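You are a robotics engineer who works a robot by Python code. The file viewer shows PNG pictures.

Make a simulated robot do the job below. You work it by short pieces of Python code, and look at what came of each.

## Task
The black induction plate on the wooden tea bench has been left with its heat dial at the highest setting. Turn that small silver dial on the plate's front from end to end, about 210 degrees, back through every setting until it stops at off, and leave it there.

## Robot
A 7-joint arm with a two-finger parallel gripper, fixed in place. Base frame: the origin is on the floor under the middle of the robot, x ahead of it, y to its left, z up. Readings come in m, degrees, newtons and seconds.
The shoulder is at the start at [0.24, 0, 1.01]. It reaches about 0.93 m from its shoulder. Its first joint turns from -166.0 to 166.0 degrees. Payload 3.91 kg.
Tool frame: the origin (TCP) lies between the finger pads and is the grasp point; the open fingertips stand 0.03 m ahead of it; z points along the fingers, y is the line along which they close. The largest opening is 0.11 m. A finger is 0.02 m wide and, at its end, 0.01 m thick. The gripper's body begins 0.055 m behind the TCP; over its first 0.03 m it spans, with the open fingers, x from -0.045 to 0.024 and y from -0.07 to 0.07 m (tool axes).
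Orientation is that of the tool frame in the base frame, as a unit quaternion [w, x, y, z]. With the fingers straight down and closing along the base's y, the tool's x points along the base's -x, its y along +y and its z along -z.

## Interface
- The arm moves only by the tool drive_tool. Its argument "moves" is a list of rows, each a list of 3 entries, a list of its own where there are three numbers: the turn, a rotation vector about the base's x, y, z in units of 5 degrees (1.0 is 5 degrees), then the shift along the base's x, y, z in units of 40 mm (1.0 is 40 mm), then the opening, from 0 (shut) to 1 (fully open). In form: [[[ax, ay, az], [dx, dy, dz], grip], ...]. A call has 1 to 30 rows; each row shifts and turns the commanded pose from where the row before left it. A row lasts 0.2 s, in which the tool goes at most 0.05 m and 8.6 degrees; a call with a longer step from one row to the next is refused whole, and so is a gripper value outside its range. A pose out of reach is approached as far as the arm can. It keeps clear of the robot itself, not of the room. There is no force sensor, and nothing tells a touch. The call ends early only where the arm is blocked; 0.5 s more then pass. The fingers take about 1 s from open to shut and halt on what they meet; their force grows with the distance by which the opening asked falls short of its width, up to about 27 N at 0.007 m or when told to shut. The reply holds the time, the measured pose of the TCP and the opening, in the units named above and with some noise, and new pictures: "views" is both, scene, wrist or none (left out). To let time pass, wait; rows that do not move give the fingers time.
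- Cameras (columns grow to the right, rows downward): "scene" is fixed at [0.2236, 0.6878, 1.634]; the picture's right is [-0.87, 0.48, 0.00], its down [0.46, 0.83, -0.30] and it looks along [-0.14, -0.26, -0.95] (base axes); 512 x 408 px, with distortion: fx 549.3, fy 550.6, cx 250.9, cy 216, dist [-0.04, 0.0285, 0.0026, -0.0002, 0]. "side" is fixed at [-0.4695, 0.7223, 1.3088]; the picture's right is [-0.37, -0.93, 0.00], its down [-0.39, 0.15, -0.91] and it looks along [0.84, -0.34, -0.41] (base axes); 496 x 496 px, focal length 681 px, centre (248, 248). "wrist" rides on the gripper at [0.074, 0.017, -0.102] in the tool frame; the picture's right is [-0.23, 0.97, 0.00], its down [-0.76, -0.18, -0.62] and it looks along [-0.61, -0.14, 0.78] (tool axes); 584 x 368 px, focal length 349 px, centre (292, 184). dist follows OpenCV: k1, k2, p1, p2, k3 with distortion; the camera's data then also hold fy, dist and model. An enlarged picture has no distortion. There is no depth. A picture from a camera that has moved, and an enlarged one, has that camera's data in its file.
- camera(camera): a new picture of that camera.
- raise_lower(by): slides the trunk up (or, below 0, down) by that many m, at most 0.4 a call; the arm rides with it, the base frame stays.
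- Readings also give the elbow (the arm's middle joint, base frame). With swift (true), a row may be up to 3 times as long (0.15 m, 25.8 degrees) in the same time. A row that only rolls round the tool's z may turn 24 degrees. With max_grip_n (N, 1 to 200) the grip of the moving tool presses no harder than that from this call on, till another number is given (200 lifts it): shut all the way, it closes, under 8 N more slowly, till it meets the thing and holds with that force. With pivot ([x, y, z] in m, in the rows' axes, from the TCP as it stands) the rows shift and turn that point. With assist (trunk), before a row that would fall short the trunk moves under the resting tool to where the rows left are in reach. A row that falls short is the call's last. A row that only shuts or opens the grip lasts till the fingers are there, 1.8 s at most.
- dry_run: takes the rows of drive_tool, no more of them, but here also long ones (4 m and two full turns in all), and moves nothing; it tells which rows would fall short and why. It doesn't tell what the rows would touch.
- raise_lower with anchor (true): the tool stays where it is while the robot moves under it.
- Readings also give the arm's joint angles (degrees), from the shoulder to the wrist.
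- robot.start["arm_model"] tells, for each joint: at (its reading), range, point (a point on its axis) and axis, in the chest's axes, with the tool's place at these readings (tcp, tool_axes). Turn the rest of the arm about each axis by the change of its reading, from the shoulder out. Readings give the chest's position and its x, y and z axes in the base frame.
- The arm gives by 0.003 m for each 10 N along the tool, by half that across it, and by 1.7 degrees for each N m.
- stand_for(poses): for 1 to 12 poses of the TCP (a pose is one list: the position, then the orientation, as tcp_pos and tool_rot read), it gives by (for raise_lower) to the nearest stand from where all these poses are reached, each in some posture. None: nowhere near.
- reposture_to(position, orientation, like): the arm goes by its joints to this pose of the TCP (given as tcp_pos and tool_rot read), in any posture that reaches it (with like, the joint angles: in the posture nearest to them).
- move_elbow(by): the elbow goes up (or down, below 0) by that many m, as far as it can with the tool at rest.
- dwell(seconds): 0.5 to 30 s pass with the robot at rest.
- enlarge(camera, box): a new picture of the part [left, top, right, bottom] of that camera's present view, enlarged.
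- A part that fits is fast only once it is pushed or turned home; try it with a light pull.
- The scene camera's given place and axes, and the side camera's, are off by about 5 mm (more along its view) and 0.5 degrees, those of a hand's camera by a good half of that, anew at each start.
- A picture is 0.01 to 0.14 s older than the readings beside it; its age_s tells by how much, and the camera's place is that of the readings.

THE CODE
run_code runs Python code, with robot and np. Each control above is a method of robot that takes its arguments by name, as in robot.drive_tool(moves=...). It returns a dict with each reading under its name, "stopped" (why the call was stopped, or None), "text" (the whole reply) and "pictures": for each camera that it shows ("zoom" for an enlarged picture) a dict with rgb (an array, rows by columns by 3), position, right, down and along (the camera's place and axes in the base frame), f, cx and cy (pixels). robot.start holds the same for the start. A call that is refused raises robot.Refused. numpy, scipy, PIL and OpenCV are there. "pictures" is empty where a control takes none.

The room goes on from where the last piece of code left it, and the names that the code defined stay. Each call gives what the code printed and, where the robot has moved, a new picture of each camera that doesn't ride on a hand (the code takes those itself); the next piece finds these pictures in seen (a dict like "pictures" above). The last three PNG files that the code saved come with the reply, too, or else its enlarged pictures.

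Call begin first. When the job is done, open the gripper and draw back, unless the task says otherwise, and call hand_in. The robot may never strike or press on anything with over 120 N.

Request:
begin()

```text
The code runs in /workdir/runs/start0.
time_s: 0.0
tcp_pos: [-0.0716, 0.401, 1.0368]
tool_rot: [0.0, 0.001, 1.0, 0.0]
grip_width: 0.11
joint angles: [-79.4, 109.4, -74.3, 90.2, -69.9, 104.8, -5.0]
elbow: [0.2682, 0.3392, 1.1365]
trunk travel left (down, up): [-0.525, 0.157]
chest position: [0.1384, 0.001, 1.0097]
chest axes: [[1.0, -0.0002, 0.0], [0.0002, 1.0, 0.0], [0.0, 0.0, 1.0]]
at 0 s; pictures: scene, side
```

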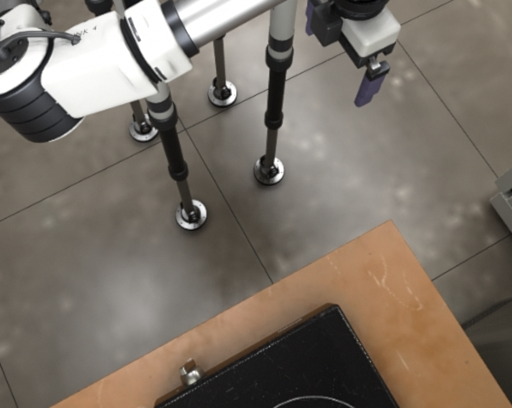

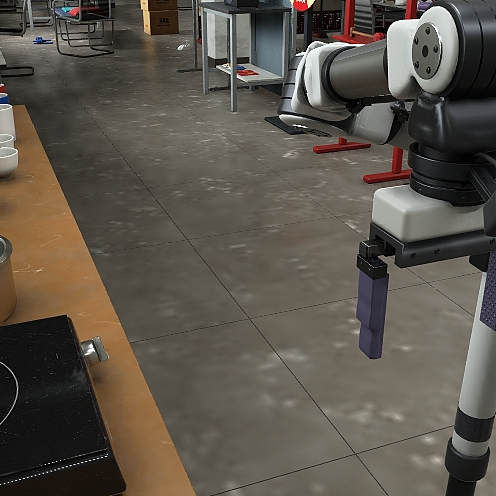

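```python
from PIL import Image
print(robot.start.keys())
print(robot.start['arm_model'])
print(robot.start['text'])
def save(p,name,s=1):
    im=Image.fromarray(p['rgb'])
    if s!=1: im=im.resize((int(im.width*s),int(im.height*s)),Image.LANCZOS)
    im.save(name)
z1=robot.enlarge(camera='scene',box=[150,335,240,407])
z2=robot.enlarge(camera='side',box=[55,310,135,390])
w=robot.camera(camera='wrist')
save(z1['pictures']['zoom'],'a.png');save(z2['pictures']['zoom'],'b.png');save(w['pictures']['wrist'],'c.png')
for z in (z1,z2,w):
    for k,p in z['pictures'].items(): print(k,{a:(b if a!='rgb' else b.shape) for a,b in p.items()})
```

```text
dict_keys(['stopped', 'text', 'time_s', 'tcp_pos', 'tool_rot', 'grip_width', 'joint angles', 'elbow', 'trunk travel left (down, up)', 'chest position', 'chest axes', 'pictures', 'arm_model'])
{'at': [-79.43, 109.36, -74.33, 90.17, -69.9, 104.75, -5.05], 'range': [[-164.0, 164.0], [-66.0, 124.0], [-147.0, 147.0], [2.0, 147.0], [-164.0, 164.0], [-115.0, 115.0], [-172.0, 172.0]], 'point': [[0.1, 0.0, 0.1], [0.1, 0.0, 0.0], [0.1187, 0.1002, 0.0358], [0.1283, 0.337, 0.1283], [0.0234, 0.3796, 0.1693], [-0.2125, 0.4007, 0.2315], [-0.2124, 0.4006, 0.1615]], 'axis': [[0.0, 0.0, -1.0], [0.983, -0.1835, 0.0], [0.1731, 0.9274, 0.3315], [0.2069, -0.3634, 0.9084], [-0.9634, 0.0859, 0.2538], [-0.0888, -0.9961, 0.0001], [0.0008, -0.0002, -1.0]], 'slides': [False, False, False, False, False, False, False], 'tcp': [-0.2123, 0.4006, 0.0265], 'tool_axes': [[-1.0, 0.0008, -0.0008], [0.0008, 1.0, -0.0002], [0.0008, -0.0002, -1.0]]}
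time_s: 0.0
tcp_pos: [-0.0716, 0.401, 1.0368]
tool_rot: [0.0, 0.001, 1.0, 0.0]
grip_width: 0.11
joint angles: [-79.4, 109.4, -74.3, 90.2, -69.9, 104.8, -5.0]
elbow: [0.2682, 0.3392, 1.1365]
trunk travel left (down, up): [-0.525, 0.157]
chest position: [0.1384, 0.001, 1.0097]
chest axes: [[1.0, -0.0002, 0.0], [0.0002, 1.0, 0.0], [0.0, 0.0, 1.0]]
zoom {'position': array([0.2236, 0.6878, 1.634 ]), 'right': array([-0.8745,  0.485 ,  0.    ]), 'down': array([ 0.463 ,  0.8348, -0.298 ]), 'along': array([-0.1445, -0.2606, -0.9546]), 'f': 3110.5, 'cx': 573.6, 'cy': -672.4, 'age_s': 0.039, 'rgb': (410, 512, 3)}
zoom {'position': array([-0.4695,  0.7223,  1.3088]), 'right': array([-0.3718, -0.9283,  0.    ]), 'down': array([-0.3853,  0.1543, -0.9098]), 'along': array([ 0.8446, -0.3382, -0.415 ]), 'f': 4224.5, 'cx': 1196.6, 'cy': -384.4, 'age_s': 0.024, 'rgb': (496, 496, 3)}
wrist {'position': array([-0.1467,  0.4173,  1.1393]), 'right': array([0.2305, 0.9731, 0.001 ]), 'down': array([ 0.7606, -0.1809,  0.6234]), 'along': array([ 0.6068, -0.143 , -0.7819]), 'f': 349.1, 'cx': 292.0, 'cy': 184.0, 'age_s': 0.033, 'rgb': (368, 584, 3)}
at 0 s; pictures: a.png, b.png, c.png
```

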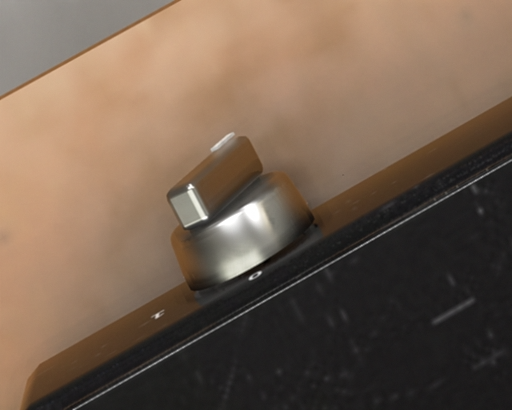

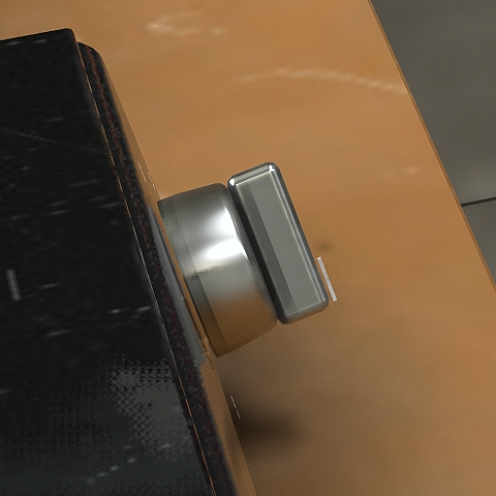

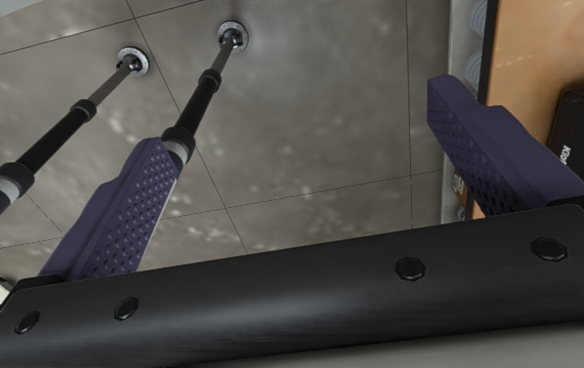

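```python
import cv2
from scipy.spatial.transform import Rotation as R
def ray(p,u,v):
    if 'dist' in p and p['dist'] is not None:
        K=np.array([[p['f'],0,p['cx']],[0,p.get('fy',p['f']),p['cy']],[0,0,1]])
        x,y=cv2.undistortPoints(np.array([[[u,v]]],float),K,np.array(p['dist'],float))[0,0]
    else: x,y=(u-p['cx'])/p['f'],(v-p['cy'])/p['f']
    d=np.array(p['along'])+x*np.array(p['right'])+y*np.array(p['down'])
    return np.array(p['position']),d/np.linalg.norm(d)
def tri(*rays):
    A=np.zeros((3,3));b=np.zeros(3)
    for o,d in rays:
        M=np.eye(3)-np.outer(d,d);A+=M;b+=M@o
    x=np.linalg.solve(A,b)
    return x,[round(float(np.linalg.norm(np.cross(x-o,d))),4) for o,d in rays]
def proj(p,X):
    d=np.array(X)-p['position']
    z=d@p['along']
    return np.array([p['cx']+p['f']*(d@p['right'])/z,p['cy']+p['f']*(d@p['down'])/z])
def onplane(r,ax,val):
    o,d=r; return o+d*(val-o[ax])/d[ax]
np.set_printoptions(precision=4,suppress=True)
A=z1['pictures']['zoom'];B=z2['pictures']['zoom']
print('pointer',tri(ray(A,223,141),ray(B,327,279)))
print('bar top end',tri(ray(A,181,192),ray(B,268,166)))
print('base centre',tri(ray(A,245,238),ray(B,215,272)))
S=robot.start['pictures']['scene'];D=robot.start['pictures']['side']
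print({a:b for a,b in S.items() if a!='rgb'})
for z in (0.75,0.8,0.85,0.9):
    print(z,[onplane(ray(S,*q),2,z) for q in [(390,220),(50,407)]],[onplane(ray(D,*q),2,z) for q in [(24,106),(196,495)]])
save(S,'a.png',2);save(D,'b.png',2)
```

```text
pointer (array([0.2829, 0.6132, 0.8211]), [0.0017, 0.0017])
bar top end (array([0.2958, 0.621 , 0.8428]), [0.0017, 0.0017])
base centre (array([0.2884, 0.636 , 0.8247]), [0.0006, 0.0006])
{'position': array([0.2236, 0.6878, 1.634 ]), 'right': array([-0.8745,  0.485 ,  0.    ]), 'down': array([ 0.463 ,  0.8348, -0.298 ]), 'along': array([-0.1445, -0.2606, -0.9546]), 'f': 549.3, 'cx': 250.9, 'cy': 216.0, 'fy': 550.6, 'dist': array([-0.04  ,  0.0285,  0.0026, -0.0002,  0.    ]), 'model': 'radial', 'age_s': 0.039}
0.75 [array([-0.112 ,  0.5663,  0.75  ]), array([0.5065, 0.564 , 0.75  ])] [array([2.1264, 0.5607, 0.75  ]), array([0.0807, 0.5637, 0.75  ])]
0.8 [array([-0.093 ,  0.5731,  0.8   ]), array([0.4905, 0.571 , 0.8   ])] [array([1.8942, 0.5751, 0.8   ]), array([0.0315, 0.5779, 0.8   ])]
0.85 [array([-0.0741,  0.58  ,  0.85  ]), array([0.4745, 0.578 , 0.85  ])] [array([1.6619, 0.5896, 0.85  ]), array([-0.0178,  0.5921,  0.85  ])]
0.9 [array([-0.0551,  0.5869,  0.9   ]), array([0.4585, 0.585 , 0.9   ])] [array([1.4296, 0.6041, 0.9   ]), array([-0.067 ,  0.6063,  0.9   ])]
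at 0 s; pictures: a.png, b.png
```

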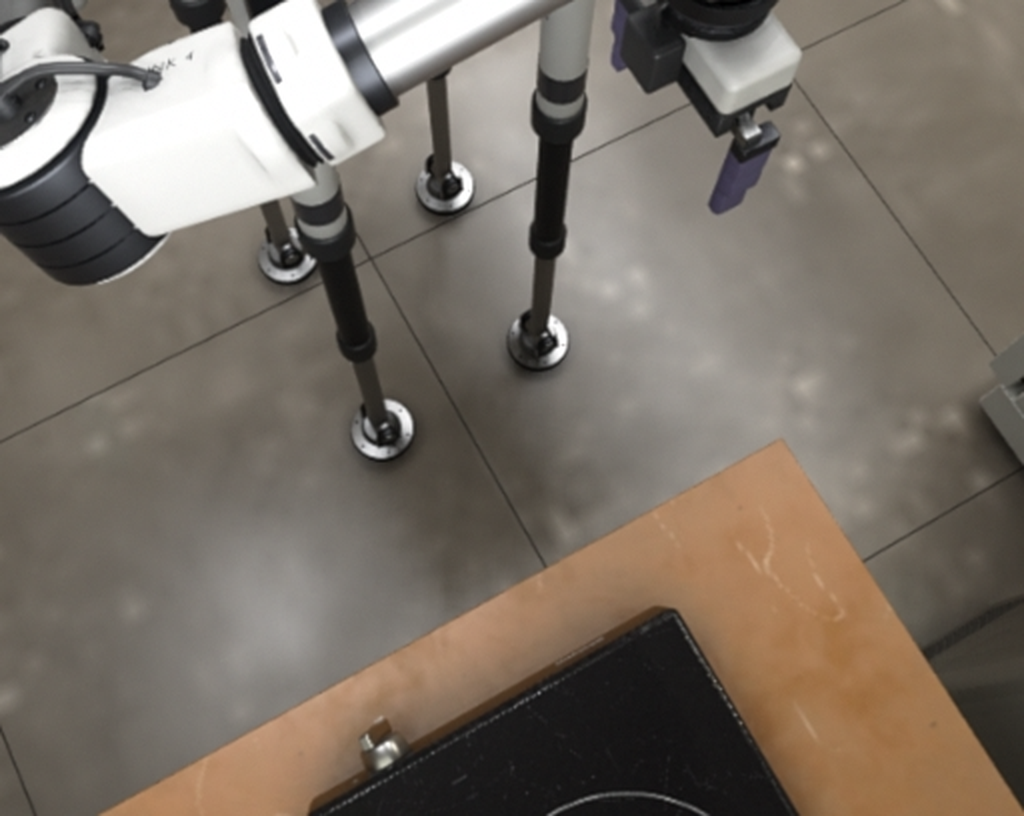

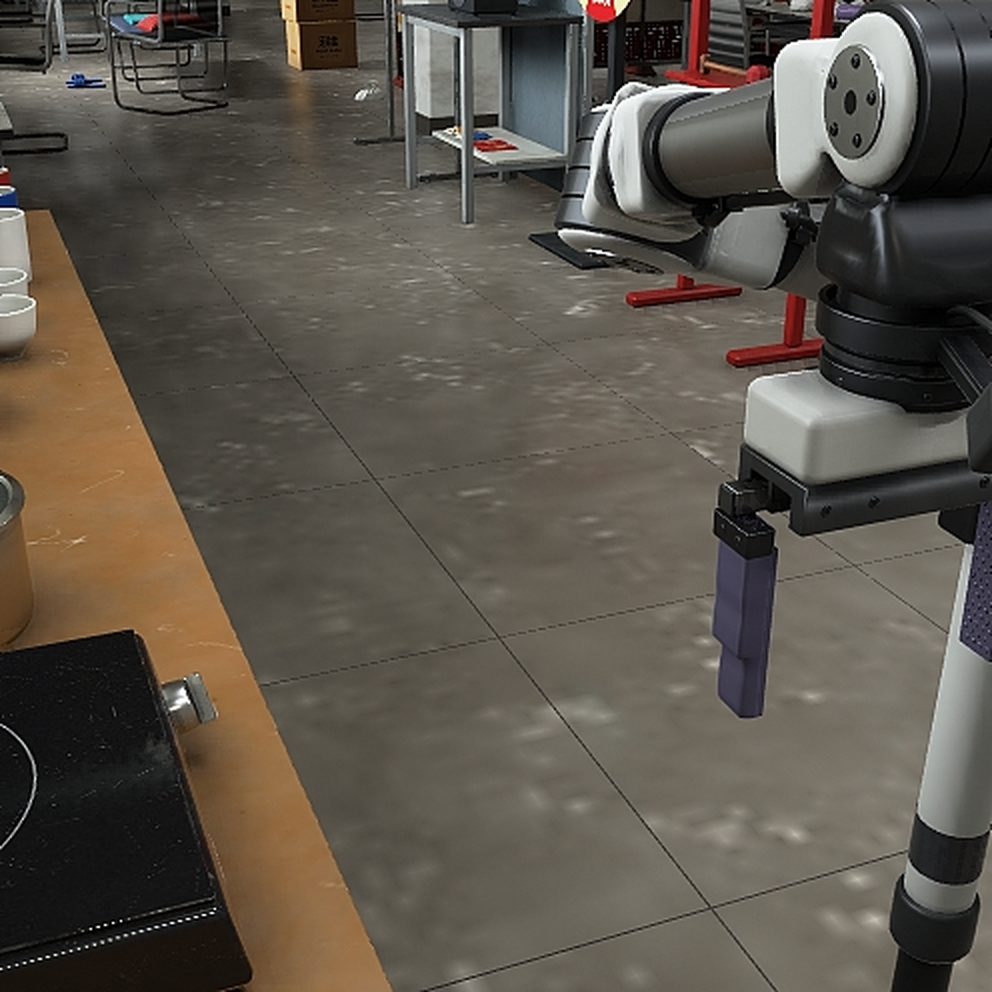

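```python
AM=robot.start['arm_model']
def q2R(q): return R.from_quat([q[1],q[2],q[3],q[0]])
def R2q(r):
    q=r.as_quat(); return [float(q[3]),float(q[0]),float(q[1]),float(q[2])]
def fk(j,chest=np.array([0.1384,0.001,1.0097])):
    Rm=np.eye(3);t=np.zeros(3);pts=[]
    for i in range(7):
        p=np.array(AM['point'][i]);a=np.array(AM['axis'][i]);a=a/np.linalg.norm(a)
        pts.append(Rm@p+t+chest)
        Ri=R.from_rotvec(a*np.radians(j[i]-AM['at'][i])).as_matrix()
        t=t+Rm@(p-Ri@p);Rm=Rm@Ri
    return Rm@np.array(AM['tcp'])+t+chest,Rm@np.array(AM['tool_axes']).T,np.array(pts)
print(fk(robot.start['joint angles']))
def toolR(phi,pitch=0):
    # z along +y; tool x at clock angle phi (clockwise from up, seen from the front)
    base=R.from_matrix(np.array([[0,0,1],[1,0,0],[0,1,0]]).T.astype(float))
    return R.from_rotvec([-np.radians(pitch),0,0])*R.from_rotvec([0,np.radians(phi),0])*base
print(toolR(0).as_matrix(),toolR(30).as_matrix())
def rows_to(p0,r0,p1,r1,g,ms=0.03,ma=6,n=None):
    dp=np.array(p1)-np.array(p0);rv=np.degrees((r1*r0.inv()).as_rotvec())
    if n is None: n=max(1,int(np.ceil(max(np.linalg.norm(dp)/ms,np.linalg.norm(rv)/ma))))
    return [[list(map(float,rv/n/5)),list(map(float,dp/n/0.04)),float(g)] for _ in range(n)]
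from scipy.optimize import least_squares
lo=np.array(AM['range'])[:,0];hi=np.array(AM['range'])[:,1]
def ik(p,r,j0):
    def f(j):
        P,M,_=fk(j)
        return np.r_[(P-p)*10,(R.from_matrix(M)*r.inv()).as_rotvec(),(j-j0)*1e-5]
    s=least_squares(f,np.clip(j0,lo+1,hi-1),bounds=(lo,hi));return s.x,np.linalg.norm(s.fun[:6])
j0=np.array(robot.start['joint angles'])
for ph in (30,0,-90,-150,120,210):
    j,e=ik(np.array([0.29,0.595,0.825]),toolR(ph),j0);print(ph,j.round(0),round(e,4),fk(j)[2][3])
p0=robot.start['tcp_pos'];r0=q2R(robot.start['tool_rot'])
for ph in (0,30,-60,-90):
    d=robot.dry_run(moves=rows_to(p0,r0,[0.29,0.52,0.86],toolR(ph),1,n=10));print(d['text'])
```

```text
(array([-0.0736,  0.4015,  1.0366]), array([[-1.    ,  0.0015,  0.0015],
       [ 0.0015,  1.    ,  0.0006],
       [-0.0015,  0.0006, -1.    ]]), array([[ 0.2384,  0.001 ,  1.1097],
       [ 0.2384,  0.001 ,  1.0097],
       [ 0.2571,  0.1012,  1.0456],
       [ 0.2669,  0.3379,  1.1383],
       [ 0.162 ,  0.3804,  1.1793],
       [-0.0739,  0.4015,  1.2416],
       [-0.0738,  0.4014,  1.1716]]))
[[0. 1. 0.]
 [0. 0. 1.]
 [1. 0. 0.]] [[ 0.5    0.866  0.   ]
 [ 0.     0.     1.   ]
 [ 0.866 -0.5   -0.   ]]
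30 [-110.    7.   29.  118. -164.   35.   13.] 0.0 [0.2294 0.076  0.656 ]
0 [-110.    7.   29.  118. -164.   35.  -17.] 0.0 [0.2294 0.076  0.656 ]
-90 [-110.    7.   29.  118. -164.   35. -107.] 0.0 [0.2295 0.076  0.656 ]
-150 [-110.    7.   29.  118. -164.   35. -167.] 0.0 [0.2295 0.076  0.656 ]
120 [ -63.  123. -147.  119. -164.   76.  -91.] 0.3932 [0.3654 0.2926 1.182 ]
210 [-110.    7.   29.  118. -164.   35. -167.] 0.0 [0.2295 0.076  0.656 ]
would fall short: row 10 (row 10: joint 5 at its end (1 is at the shoulder); short by 0.038 m and 11.0 degrees; another posture of the arm reaches the last pose; with assist the robot looks for a place from which the rows are in reach)
would fall short: row 10 (row 10: joint 5 at its end (1 is at the shoulder); short by 0.017 m and 6.0 degrees; another posture of the arm reaches the last pose; with assist the robot looks for a place from which the rows are in reach)
would fall short: row 8, 9, 10 (row 8: joint 5 at its end (1 is at the shoulder); short by 0.017 m and 4.0 degrees; another posture of the arm reaches the last pose; with assist the robot looks for a place from which the rows are in reach)
would fall short: row 8, 9, 10 (row 8: joint 5 at its end (1 is at the shoulder); short by 0.013 m and 3.0 degrees; another posture of the arm reaches the last pose; with assist the robot looks for a place from which the rows are in reach)
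at 0 s; pictures: scene, side
```

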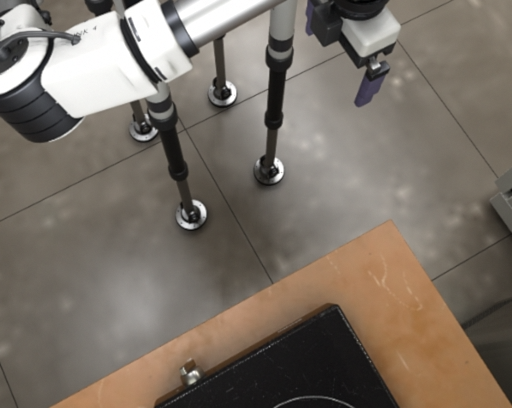

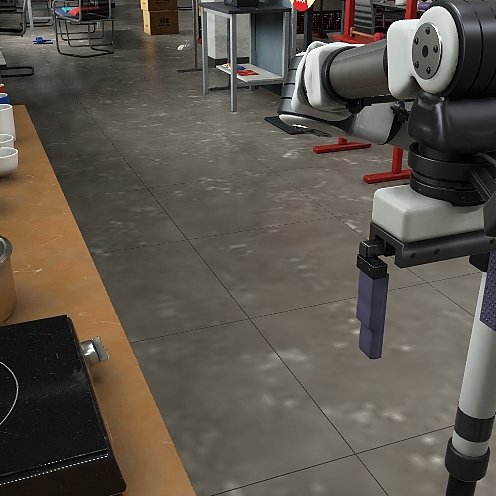

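```python
rng=np.random.default_rng(0)
out=[]
for k in range(150):
    js=rng.uniform(lo,hi)
    j,e=ik(np.array([0.29,0.58,0.825]),toolR(0),js)
    if e<1e-3:
        m=np.minimum(j-lo,hi-j)[:6].min()
        out.append((m,j,fk(j)[2][3]))
out.sort(key=lambda a:-a[0])
for m,j,el in out[:60]: print(round(m),j.round(0),el.round(2))
```

```text
27 [-83.   4.   1. 120.  14. -35. 168.] [0.25 0.06 0.65]
27 [-84.   4.   2. 120.  14. -35. 168.] [0.25 0.06 0.65]
27 [-80.   4.  -2. 120.  14. -35. 169.] [0.25 0.06 0.65]
27 [-70.   4. -13. 120.  13. -35. 170.] [0.25 0.06 0.65]
27 [-62.   4. -21. 120.  13. -34. 171.] [0.25 0.06 0.65]
27 [-55.   4. -29. 120.  12. -34. 172.] [0.26 0.06 0.65]
27 [-111.    4.   30.  120.   16.  -35.  165.] [0.23 0.06 0.65]
27 [-55.   4. -29. 120.  12. -34. 172.] [0.26 0.06 0.65]
27 [-55.   4. -29. 120.  12. -34. 172.] [0.26 0.06 0.65]
27 [-55.   4. -29. 120.  12. -34. 172.] [0.26 0.06 0.65]
27 [-55.   4. -29. 120.  12. -34. 172.] [0.26 0.06 0.65]
27 [-55.   4. -29. 120.  12. -34. 172.] [0.26 0.06 0.65]
27 [-115.    5.   34.  120.   16.  -35.  164.] [0.23 0.06 0.65]
27 [-121.    5.   40.  120.   16.  -36.  163.] [0.23 0.06 0.65]
27 [-127.    6.   47.  120.   17.  -36.  162.] [0.22 0.06 0.65]
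27 [ -14.   12.  -74.  120.    4.  -33. -172.] [0.31 0.05 0.66]
27 [ -13.   12.  -75.  120.    4.  -33. -171.] [0.31 0.05 0.66]
27 [ -14.   12.  -74.  120.    4.  -33. -172.] [0.31 0.05 0.66]
27 [  -8.   20.  -84.  120.   -4.  -33. -157.] [0.36 0.05 0.67]
27 [  -7.   32.  -92.  120.  -14.  -35. -136.] [0.42 0.06 0.7 ]
27 [  -8.   33.  -93.  120.  -15.  -35. -134.] [0.43 0.06 0.71]
27 [ -10.   48.  -99.  120.  -25.  -41. -111.] [0.49 0.08 0.76]
27 [ -10.   49. -100.  120.  -26.  -41. -109.] [0.5  0.08 0.77]
27 [ -11.   54. -102.  120.  -28.  -43. -103.] [0.51 0.09 0.79]
27 [ -13.   58. -104.  120.  -29.  -46.  -97.] [0.53 0.1  0.81]
27 [ -13.   59. -104.  120.  -29.  -46.  -96.] [0.53 0.1  0.82]
27 [ -14.   62. -106.  120.  -30.  -48.  -92.] [0.54 0.11 0.83]
27 [ -15.   66. -107.  120.  -31.  -50.  -88.] [0.54 0.12 0.85]
27 [ -15.   66. -107.  120.  -31.  -50.  -87.] [0.54 0.12 0.85]
27 [ 24. -22. -94. 120.  27. -42. 137.] [0.13 0.09 0.68]
27 [ 23. -23. -93. 120.  27. -43. 135.] [0.12 0.09 0.68]
27 [ 24. -36. -86. 120.  31. -49. 119.] [0.06 0.12 0.72]
26 [ -26.   91. -121.  120.  -31.  -64.  -60.] [0.55 0.19 1.  ]
26 [-138.   90.  121.  120.   23.  -77.   63.] [-0.01  0.26  0.99]
23 [ -29.   95. -124.  120.  -30.  -66.  -55.] [0.54 0.2  1.02]
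23 [-141.    8.   63.  120.   19.  -37.  157.] [0.21 0.07 0.66]
21 [ -30.   97. -126.  120.  -29.  -67.  -53.] [0.53 0.21 1.03]
20 [-132.   99.  127.  120.   19.  -81.   53.] [0.02 0.29 1.05]
16 [ -21.   81. -115.  120.  148.   58.  109.] [0.56 0.16 0.94]
16 [  25.  -45.  -82.  120. -148.   54.  -70.] [0.03 0.14 0.75]
16 [ -18.   73. -111.  120.  148.   53.  101.] [0.55 0.14 0.89]
16 [  25.  -44.  -82.  120. -148.   53.  -69.] [0.03 0.14 0.75]
15 [  24.  -36.  -86.  120. -149.   49.  -61.] [0.06 0.12 0.72]
13 [  23.  -28.  -90.  120. -151.   45.  -52.] [0.1  0.1  0.69]
13 [-147.   72.  110.  120. -151.   68.  -98.] [-0.03  0.21  0.88]
11 [-153.   55.  103.  120.   32.  -59.   99.] [-0.    0.17  0.8 ]
10 [-154.   50.  100.  120.   32.  -56.  105.] [0.01 0.15 0.77]
10 [ -39.  107. -135.  120.  154.   73.  139.] [0.5  0.24 1.09]
9 [ -10.   49. -100.  120.  155.   41.   70.] [0.49 0.08 0.77]
9 [-155.   42.   97.  120. -148.   53.  -68.] [0.04 0.13 0.74]
8 [-156.   41.   96.  120.   31.  -52.  114.] [0.04 0.13 0.74]
8 [-156.   38.   95.  120.   31.  -50.  117.] [0.05 0.12 0.72]
7 [-157.   34.   93.  120. -150.   48.  -59.] [0.07 0.11 0.71]
7 [-157.   34.   93.  120.   30.  -48.  121.] [0.07 0.11 0.71]
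7 [-157.   25.   88.  120.   28.  -44.  132.] [0.11 0.09 0.68]
6 [ -9.  42. -97. 120. 158.  38.  61.] [0.47 0.07 0.74]
4 [ 29. -62. -75. 120.  31. -63.  92.] [-0.02  0.18  0.83]
4 [  36.   -9. -114.  120. -160.   37.  -24.] [0.2  0.07 0.66]
2 [  30.  -64.  -73.  120. -150.   64.  -90.] [-0.02  0.19  0.84]
1 [  57.   -5. -137.  120. -163.   36.  -17.] [0.23 0.06 0.65]
at 0 s; pictures: none, as the robot has not moved
```

```python
jl=np.array([-21,81,-115,120,-31,-58,-71.])
for P in ([0.29,0.52,0.98],[0.25,0.52,1.0]):
    jt,e=ik(np.array(P),toolR(0),jl);print(jt.round(0),e)
    for s in np.linspace(0,1,11):
        T,M,pts=fk(j0+(jt-j0)*s);print(round(s,1),T.round(2),M[:,2].round(2),pts[3].round(2),pts[5].round(2))
```

```text
[-12.  98. -99. 139.  -8. -61. -76.] 3.7077704830049487e-07
0.0 [-0.07  0.4   1.04] [ 0.  0. -1.] [0.27 0.34 1.14] [-0.07  0.4   1.24]
0.1 [-0.08  0.4   1.01] [-0.23 -0.08 -0.97] [0.31 0.34 1.13] [-0.04  0.42  1.21]
0.2 [-0.09  0.4   1.  ] [-0.46 -0.13 -0.88] [0.35 0.33 1.12] [0.   0.43 1.18]
0.3 [-0.09  0.41  1.  ] [-0.68 -0.13 -0.73] [0.38 0.32 1.11] [0.04 0.44 1.15]
0.4 [-0.09  0.42  1.01] [-0.84 -0.06 -0.54] [0.42 0.3  1.11] [0.09 0.44 1.12]
0.5 [-0.06  0.45  1.02] [-0.94  0.1  -0.34] [0.46 0.28 1.1 ] [0.13 0.43 1.09]
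0.6 [-0.02  0.48  1.03] [-0.94  0.31 -0.15] [0.49 0.25 1.09] [0.17 0.42 1.06]
0.7 [0.03 0.51 1.03] [-0.83  0.55 -0.02] [0.52 0.22 1.08] [0.2  0.4  1.04]
0.8 [0.11 0.53 1.03] [-0.63  0.78  0.06] [0.54 0.19 1.07] [0.24 0.37 1.02]
0.9 [0.2  0.54 1.01] [-0.34  0.94  0.06] [0.56 0.15 1.06] [0.27 0.35 1.  ]
1.0 [0.29 0.52 0.98] [0. 1. 0.] [0.58 0.11 1.06] [0.29 0.31 0.98]
[-19.  99. -95. 140.  -2. -68. -79.] 4.4435320844505093e-07
0.0 [-0.07  0.4   1.04] [ 0.  0. -1.] [0.27 0.34 1.14] [-0.07  0.4   1.24]
0.1 [-0.09  0.39  1.01] [-0.25 -0.09 -0.96] [0.3  0.34 1.13] [-0.04  0.41  1.21]
0.2 [-0.11  0.39  1.01] [-0.49 -0.16 -0.86] [0.34 0.33 1.12] [-0.01  0.42  1.18]
0.3 [-0.11  0.39  1.01] [-0.71 -0.16 -0.69] [0.37 0.32 1.12] [0.03 0.42 1.16]
0.4 [-0.11  0.4   1.03] [-0.87 -0.09 -0.48] [0.41 0.31 1.11] [0.07 0.42 1.13]
0.5 [-0.09  0.43  1.05] [-0.96  0.06 -0.26] [0.44 0.29 1.1 ] [0.1  0.42 1.1 ]
0.6 [-0.06  0.46  1.06] [-0.96  0.28 -0.08] [0.47 0.27 1.09] [0.14 0.4  1.08]
0.7 [-0.    0.5   1.07] [-0.84  0.53  0.05] [0.5  0.24 1.08] [0.17 0.39 1.05]
0.8 [0.07 0.53 1.06] [-0.63  0.77  0.11] [0.52 0.21 1.08] [0.2  0.37 1.03]
0.9 [0.16 0.54 1.03] [-0.34  0.94  0.09] [0.55 0.18 1.07] [0.23 0.34 1.02]
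1.0 [0.25 0.52 1.  ] [0. 1. 0.] [0.57 0.15 1.06] [0.25 0.31 1.  ]
at 0 s; pictures: none, as the robot has not moved
```

```python
def show(r):
    print(r['text'])
r=robot.reposture_to(position=[0.29,0.52,0.98],orientation=R2q(toolR(0)),like=[-18,95,-105,138,-15,-62,-72])
show(r)
w=robot.camera(camera='wrist');W1=w['pictures']['wrist'];save(W1,'c.png',1.5)
```

```text
time_s: 4.3
tcp_pos: [0.2903, 0.5192, 0.9796]
tool_rot: [-0.501, 0.497, 0.5, 0.502]
grip_width: 0.11
joint angles: [-13.1, 99.6, -100.3, 138.6, -9.2, -61.8, -74.2]
elbow: [0.5774, 0.1152, 1.0658]
trunk travel left (down, up): [-0.525, 0.157]
chest position: [0.1408, 0.0003, 1.013]
chest axes: [[1.0, 0.0, 0.0], [0.0, 1.0, 0.0], [0.0, 0.0, 1.0]]
at 4 s; pictures: scene, side, c.png
```

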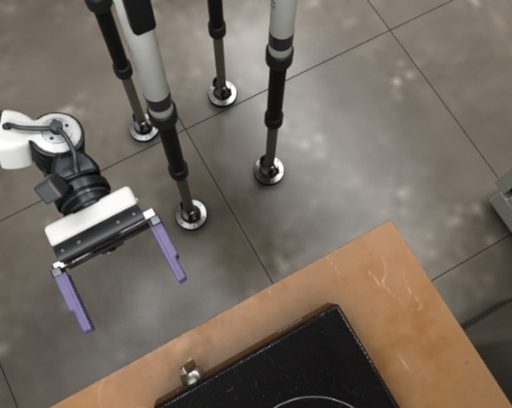

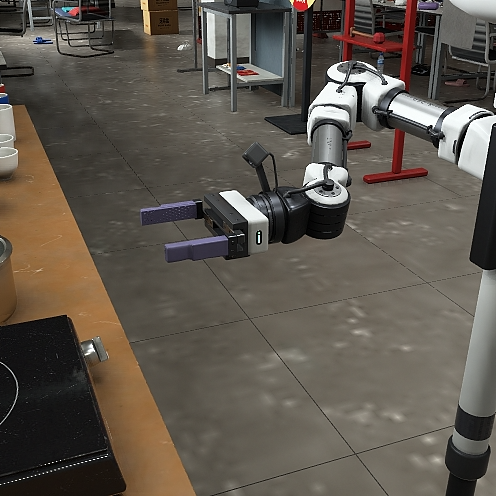

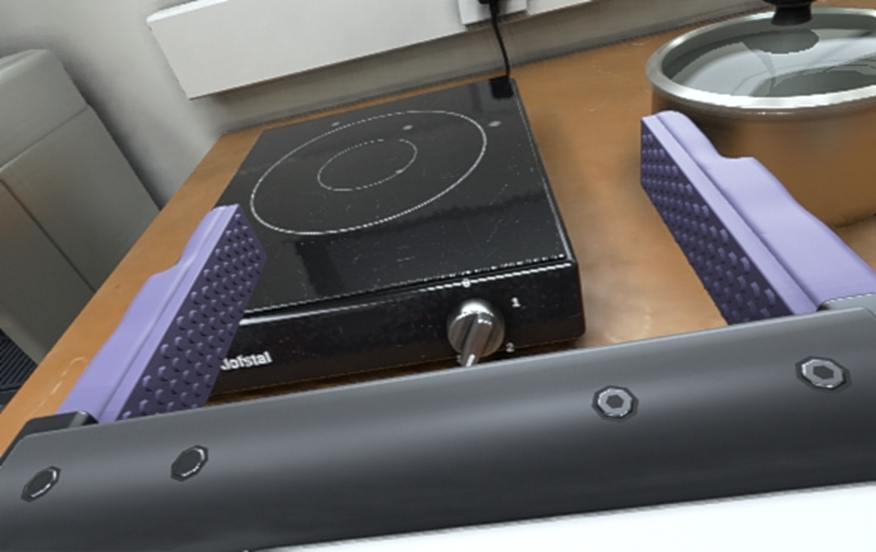

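```python
cmd={'p':np.array([0.29,0.52,0.98]),'r':toolR(0),'g':1.0}
last=r
def go(p=None,rot=None,g=None,ms=0.025,ma=6,n=None,views='none',dry=False,**kw):
    global last
    p=cmd['p'] if p is None else np.array(p,float)
    rot=cmd['r'] if rot is None else rot
    g=cmd['g'] if g is None else g
    rows=rows_to(cmd['p'],cmd['r'],p,rot,g,ms,ma,n)
    if dry:
        print(robot.dry_run(moves=rows)['text']);return
    last=robot.drive_tool(moves=rows,views=views,**kw)
    cmd.update(p=p,r=rot,g=g)
    er=np.degrees((q2R(last['tool_rot'])*rot.inv()).as_rotvec())
    print('stopped',last['stopped'],'tcp',last['tcp_pos'],'err',np.array(last['tcp_pos'])-p,er.round(1),'grip',last['grip_width'],'j',last['joint angles'],'elbow',last['elbow'])
    return last
def wrist():
    return robot.camera(camera='wrist')['pictures']['wrist']
def zoom(cam,box):
    return robot.enlarge(camera=cam,box=[int(round(b)) for b in box])['pictures']['zoom']
go([0.29,0.51,0.84],dry=True)
go([0.29,0.51,0.84])
W2=wrist();save(W2,'a.png',1.5)
c=proj(W2,[0.288,0.625,0.825]);print(c)
Z2=zoom('wrist',[c[0]-60,c[1]-50,c[0]+60,c[1]+50]);save(Z2,'b.png',1.5)
```

```text
every row is in reach
stopped None tcp [0.2895, 0.5095, 0.839] err [-0.0005 -0.0005 -0.001 ] [-0.1  0.1 -0. ] grip 0.11 j [-14.3, 83.5, -119.2, 132.6, -33.8, -63.3, -71.7] elbow [0.5787, 0.1162, 0.9519]
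[296.1631  83.1933]
at 6 s; pictures: scene, side, a.png, b.png
```

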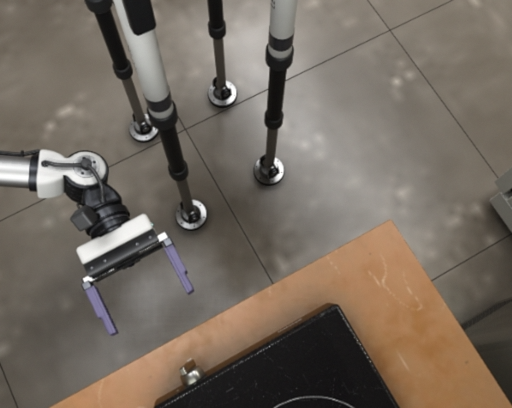

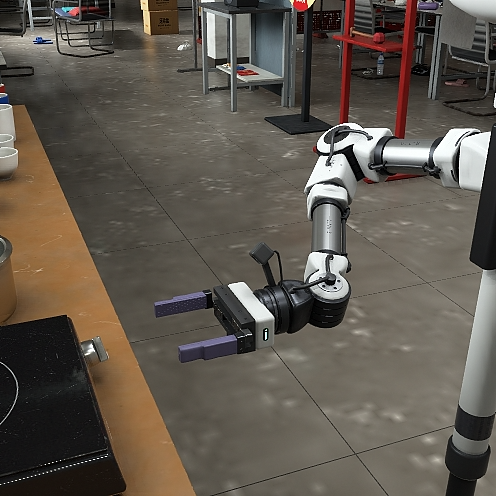

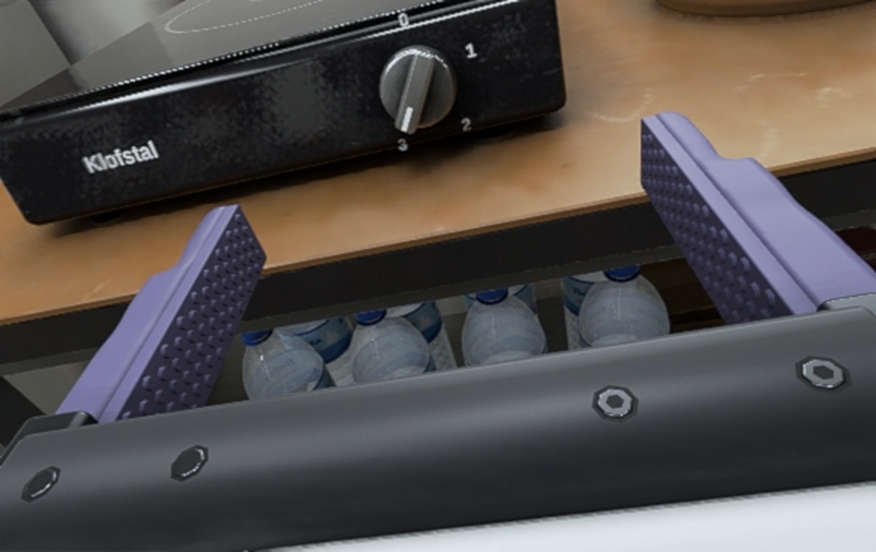

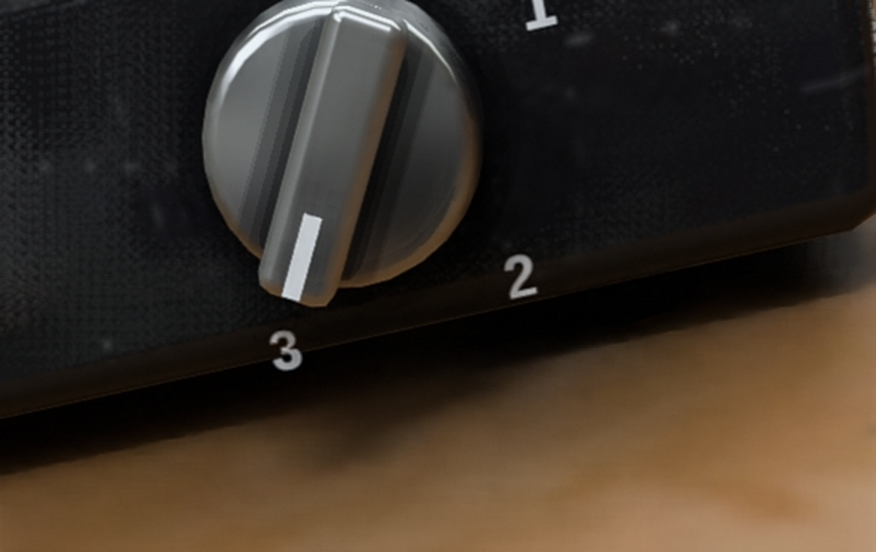

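```python
views=[]
Cest=np.array([0.28,0.625,0.84])
def snap(half=55):
    w=robot.camera(camera='wrist');p=w['pictures']['wrist']
    c=proj(p,Cest)
    x0=np.clip(c[0]-half,0,584-2*half);y0=np.clip(c[1]-half,0,368-2*half)
    zz=robot.enlarge(camera='wrist',box=[int(x0),int(y0),int(x0)+2*half,int(y0)+2*half])
    z=zz['pictures']['zoom']
    views.append(dict(full=p,z=z,tcp=np.array(zz['tcp_pos']),rot=q2R(zz['tool_rot'])))
    return z
def mosaic(ps,name,cols=2):
    h=max(p['rgb'].shape[0] for p in ps);w=max(p['rgb'].shape[1] for p in ps)
    rows=(len(ps)+cols-1)//cols
    M=np.zeros((h*rows,w*cols,3),np.uint8)
    for i,p in enumerate(ps):
        a=p['rgb'];M[(i//cols)*h:(i//cols)*h+a.shape[0],(i%cols)*w:(i%cols)*w+a.shape[1]]=a
    Image.fromarray(M).save(name);print('tile',w,h)
snap()
go([0.28,0.525,0.84],toolR(70),ma=15);robot.dwell(seconds=0.5);snap()
go([0.28,0.525,0.84],toolR(140),ma=15);robot.dwell(seconds=0.5);snap()
go([0.28,0.525,0.84],toolR(210),ma=15);robot.dwell(seconds=0.5);snap()
mosaic([v['z'] for v in views],'a.png');mosaic([v['full'] for v in views],'b.png')
```

```text
Traceback (most recent call last):
  File "code8", line 19, in <module>
    snap()
    ~~~~^^
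  File "code8", line 10, in snap
    views.append(dict(full=p,z=z,tcp=np.array(zz['tcp_pos']),rot=q2R(zz['tool_rot'])))
                                              ~~^^^^^^^^^^^
KeyError: 'tcp_pos'
at 6 s; pictures: 019_zoom.png
```

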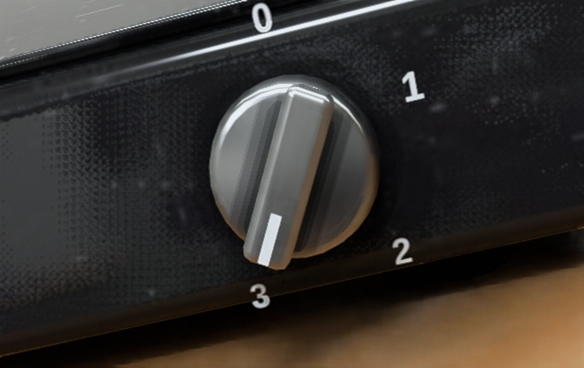

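```python
def snap(half=55):
    s=robot.dwell(seconds=0.5)
    w=robot.camera(camera='wrist');p=w['pictures']['wrist']
    c=proj(p,Cest)
    x0=np.clip(c[0]-half*1.587,0,584-2*half*1.587);y0=np.clip(c[1]-half,0,368-2*half)
    zz=robot.enlarge(camera='wrist',box=[int(x0),int(y0),int(x0+2*half*1.587),int(y0)+2*half])
    z=zz['pictures']['zoom']
    views.append(dict(full=p,z=z,tcp=np.array(s['tcp_pos']),rot=q2R(s['tool_rot'])))
    return z
snap()
go([0.28,0.525,0.84],toolR(70),ma=8);snap()
go([0.28,0.525,0.84],toolR(140),ma=8);snap()
go([0.28,0.525,0.84],toolR(210),ma=8);snap()
mosaic([v['z'] for v in views],'a.png');mosaic([v['full'] for v in views],'b.png')
```

```text
stopped None tcp [0.2806, 0.5258, 0.8405] err [0.0006 0.0008 0.0005] [-0.1  0.   0.1] grip 0.11 j [-5.5, 56.9, -108.1, 130.7, -28.2, -49.2, -32.1] elbow [0.5315, 0.0622, 0.8031]
stopped None tcp [0.2803, 0.5253, 0.8407] err [0.0003 0.0003 0.0007] [-0.1  0.3  0.1] grip 0.11 j [5.5, 29.9, -103.2, 130.7, -13.4, -38.7, 0.2] elbow [0.4156, 0.0179, 0.6933]
stopped None tcp [0.2806, 0.5254, 0.8408] err [0.0006 0.0004 0.0008] [-0.1  0.4  0.3] grip 0.11 j [23.0, 9.8, -110.3, 130.7, 4.4, -36.9, 36.0] elbow [0.2964, 0.0107, 0.6549]
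tile 584 368
tile 584 368
at 15 s; pictures: scene, side, a.png, b.png
```

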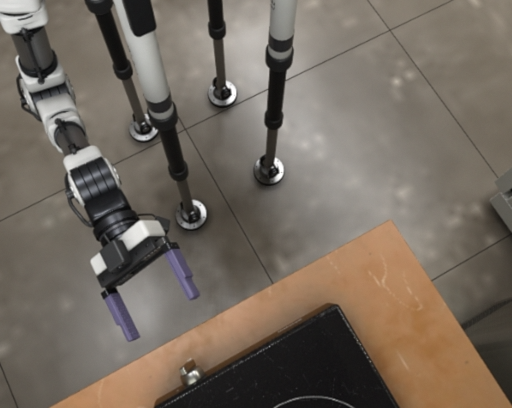

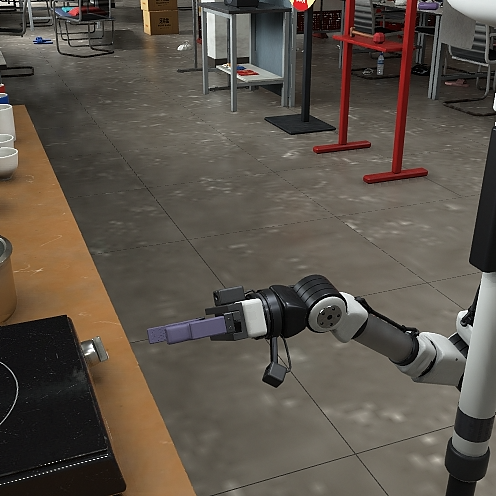

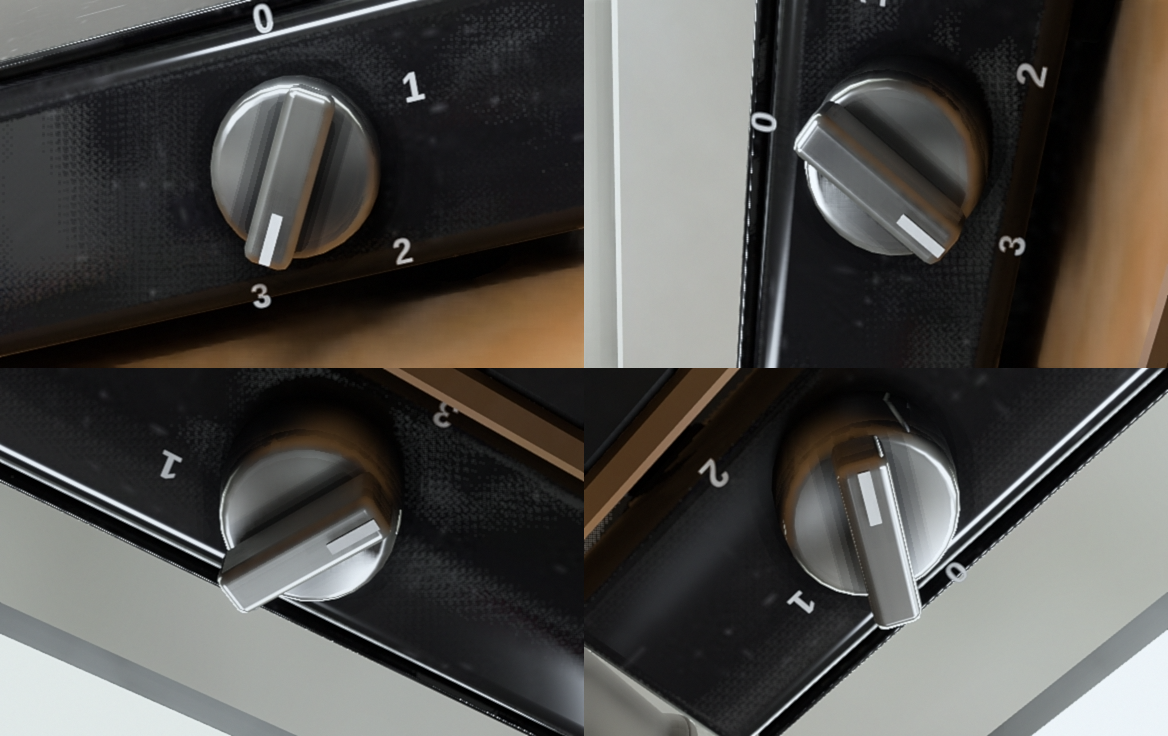

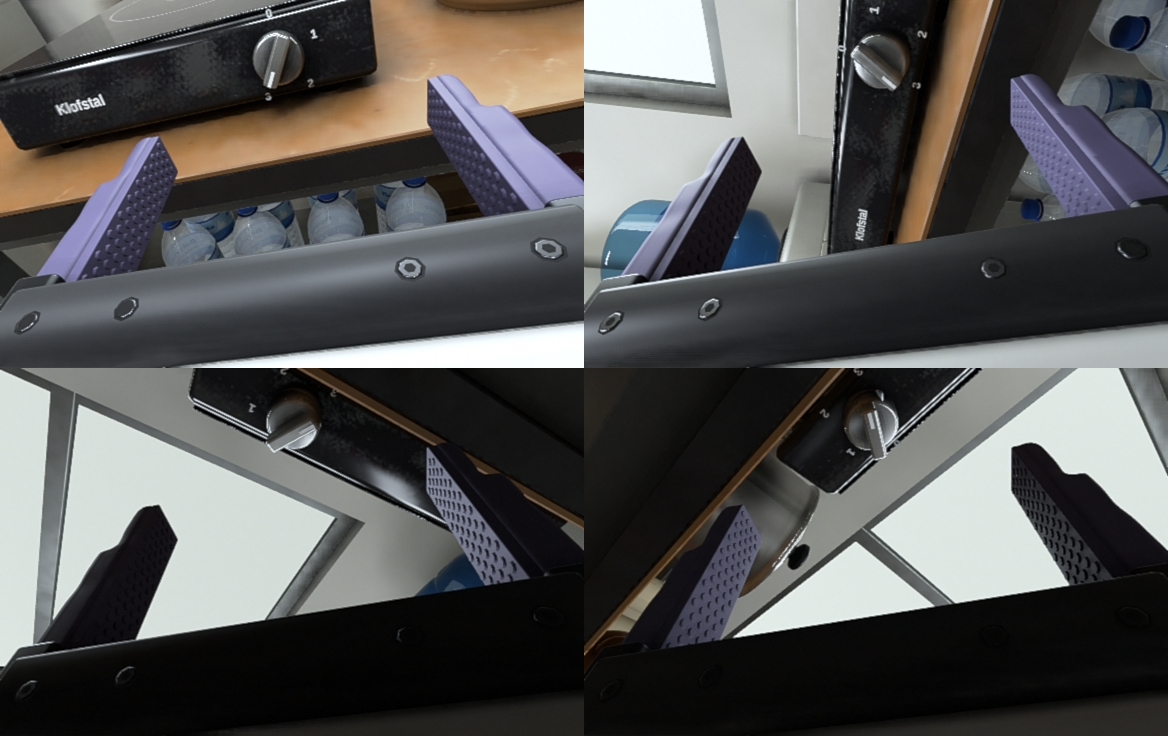

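```python
obs={0:dict(pi=(276,214),po=(264,265),d0=(263,18),d1=(413,87),d2=(402,251),d3=(261,296)),
1:dict(pi=(900-584,218),po=(941-584,254),d0=(764-584,122),d2=(1032-584,75),d3=(1012-584,245)),
2:dict(pi=(329,548-368),po=(378,526-368),d1=(171,465-368)),
3:dict(pi=(876-584,525-368),po=(864-584,473-368),d2=(713-584,472-368),d1=(801-584,603-368),d0=(956-584,573-368))}
names=['pi','po','d0','d1','d2','d3']
def corr(v,key,x):
    p=dict(v[key]);Rt=v['rot'].as_matrix()
    dR=R.from_rotvec(Rt@x[3:6]).as_matrix()
    p['position']=p['position']+Rt@x[:3]
    for k in('right','down','along'):p[k]=dR@p[k]
    return p
X0=[]
for n in names:
    X,e=tri(*[ray(views[i]['z'],*obs[i][n]) for i in obs if n in obs[i]]);print(n,X,e);X0.append(X)
def res(x):
    o=[]
    for i in obs:
        p=corr(views[i],'z',x)
        for n,uv in obs[i].items():
            k=names.index(n);o+=list((proj(p,x[6+3*k:9+3*k])-uv)/2)
    return np.r_[o,x[:3]/0.003,x[3:6]/np.radians(0.3)]
s=least_squares(res,np.r_[np.zeros(6),np.ravel(X0)],x_scale=0.001)
cal=s.x[:6];print(cal[:3],np.degrees(cal[3:]));print(s.fun.round(1))
F=dict(zip(names,s.x[6:].reshape(-1,3)));print(F)
cov=np.linalg.inv(s.jac.T@s.jac);print(np.sqrt(np.diag(cov))[6:9])
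Dg=np.array([F['d%d'%i] for i in range(4)])
def circ(x): return np.hypot(Dg[:,0]-x[0],Dg[:,2]-x[1])-x[2]
c=least_squares(circ,[0.28,0.84,0.03]);print(c.x,c.fun)
for n in names: print(n,np.degrees(np.arctan2(F[n][0]-c.x[0],F[n][2]-c.x[1]))%360,np.hypot(F[n][0]-c.x[0],F[n][2]-c.x[1]))
```

```text
pi [0.2756 0.6231 0.8357] [0.0006, 0.0003, 0.0003, 0.0006]
po [0.2708 0.6206 0.8277] [0.0005, 0.0001, 0.0006, 0.0005]
d0 [0.2786 0.6563 0.8624] [0.0006, 0.0005, 0.0005]
d1 [0.3048 0.6524 0.8442] [0.0005, 0.0007, 0.0008]
d2 [0.2964 0.6457 0.8137] [0.0006, 0.0004, 0.0008]
d3 [0.2641 0.6453 0.8113] [0.0003, 0.0003]
[-0.0006 -0.0003  0.0004] [ 0.1483 -0.4919 -0.2318]
[ 0.2  1.3 -0.8  1.  -0.1  1.4 -0.6  1.1 -0.   1.  -0.3  0.5 -0.2 -0.6
  0.   0.  -0.6 -1.2  0.7 -1.  -0.3 -0.4 -1.1  0.1 -1.5 -0.9 -2.1 -0.7
  1.2 -0.7  1.1 -0.   1.6  0.2  1.7 -0.5  1.1 -0.1 -0.2 -0.1  0.1  0.5
 -1.6 -0.8]
{'pi': array([0.2758, 0.616 , 0.8358]), 'po': array([0.2712, 0.6136, 0.8279]), 'd0': array([0.2787, 0.6474, 0.8616]), 'd1': array([0.304 , 0.6436, 0.8441]), 'd2': array([0.296 , 0.6373, 0.8146]), 'd3': array([0.2652, 0.636 , 0.8124])}
[0.0002 0.0055 0.0002]
[0.279  0.8351 0.0265] [ 0. -0.  0. -0.]
pi 282.39537382781197 0.0032421578322631628
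po 227.79625689402116 0.010609756258894588
d0 359.22628534250714 0.026548703096050504
d1 70.10803907716851 0.02652273643335962
d2 140.23595100874823 0.026555195907177226
d3 211.3473625794392 0.02652929737980398
at 15 s; pictures: none, as the robot has not moved
```

```python
Cest=np.array([0.279,0.63,0.838])
go([0.28,0.50,0.87],toolR(210,13),g=0.35);snap(50)
go([0.279,0.545,0.858],toolR(210,13));snap(65)
go([0.279,0.545,0.858],toolR(90,13),ma=8);snap(65)
go([0.279,0.545,0.858],toolR(0,13),ma=8);snap(65)
go([0.36,0.51,0.88],R.from_euler('z',25,degrees=True)*toolR(0,5));snap(50)
go([0.20,0.51,0.88],R.from_euler('z',-25,degrees=True)*toolR(0,5));snap(50)
mosaic([v['z'] for v in views[4:]],'a.png')
```

```text
stopped None tcp [0.2797, 0.4998, 0.8711] err [-0.0003 -0.0002  0.0011] [ 0.1  0.1 -0.1] grip 0.0384 j [24.4, -12.4, -102.8, 139.2, 8.8, -67.3, 12.4] elbow [0.1784, 0.0644, 0.6587]
stopped None tcp [0.2782, 0.5455, 0.8593] err [-0.0008  0.0005  0.0013] [0.2 0.2 0.1] grip 0.0384 j [39.4, -15.2, -118.1, 130.9, 7.8, -63.4, 11.3] elbow [0.1748, 0.098, 0.6664]
stopped None tcp [0.279, 0.5455, 0.8572] err [ 0.      0.0005 -0.0008] [ 0.1 -0.1  0.3] grip 0.0384 j [44.9, -12.9, -124.4, 130.9, 8.1, -63.3, -106.4] elbow [0.1887, 0.0896, 0.6618]
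stopped None tcp [0.2781, 0.5433, 0.8575] err [-0.0009 -0.0017 -0.0005] [-0.  17.  -4.1] grip 0.0384 j [63.4, -8.9, -145.3, 131.1, 7.0, -62.4, -172.5] elbow [0.2191, 0.0825, 0.6586]
stopped None tcp [0.2791, 0.5444, 0.857] err [-0.0809  0.0344 -0.023 ] [-11.7  15.5 -27.8] grip 0.0384 j [63.3, -8.8, -145.1, 131.2, 7.1, -62.4, -172.4] elbow [0.2219, 0.0831, 0.6615]
stopped None tcp [0.2083, 0.5441, 0.8575] err [ 0.0083  0.0341 -0.0225] [-0.3 19.4  0. ] grip 0.0384 j [43.4, -12.9, -147.4, 126.2, -42.0, -65.3, -140.4] elbow [0.1743, 0.0874, 0.665]
tile 584 368
at 28 s; pictures: scene, side, a.png
```

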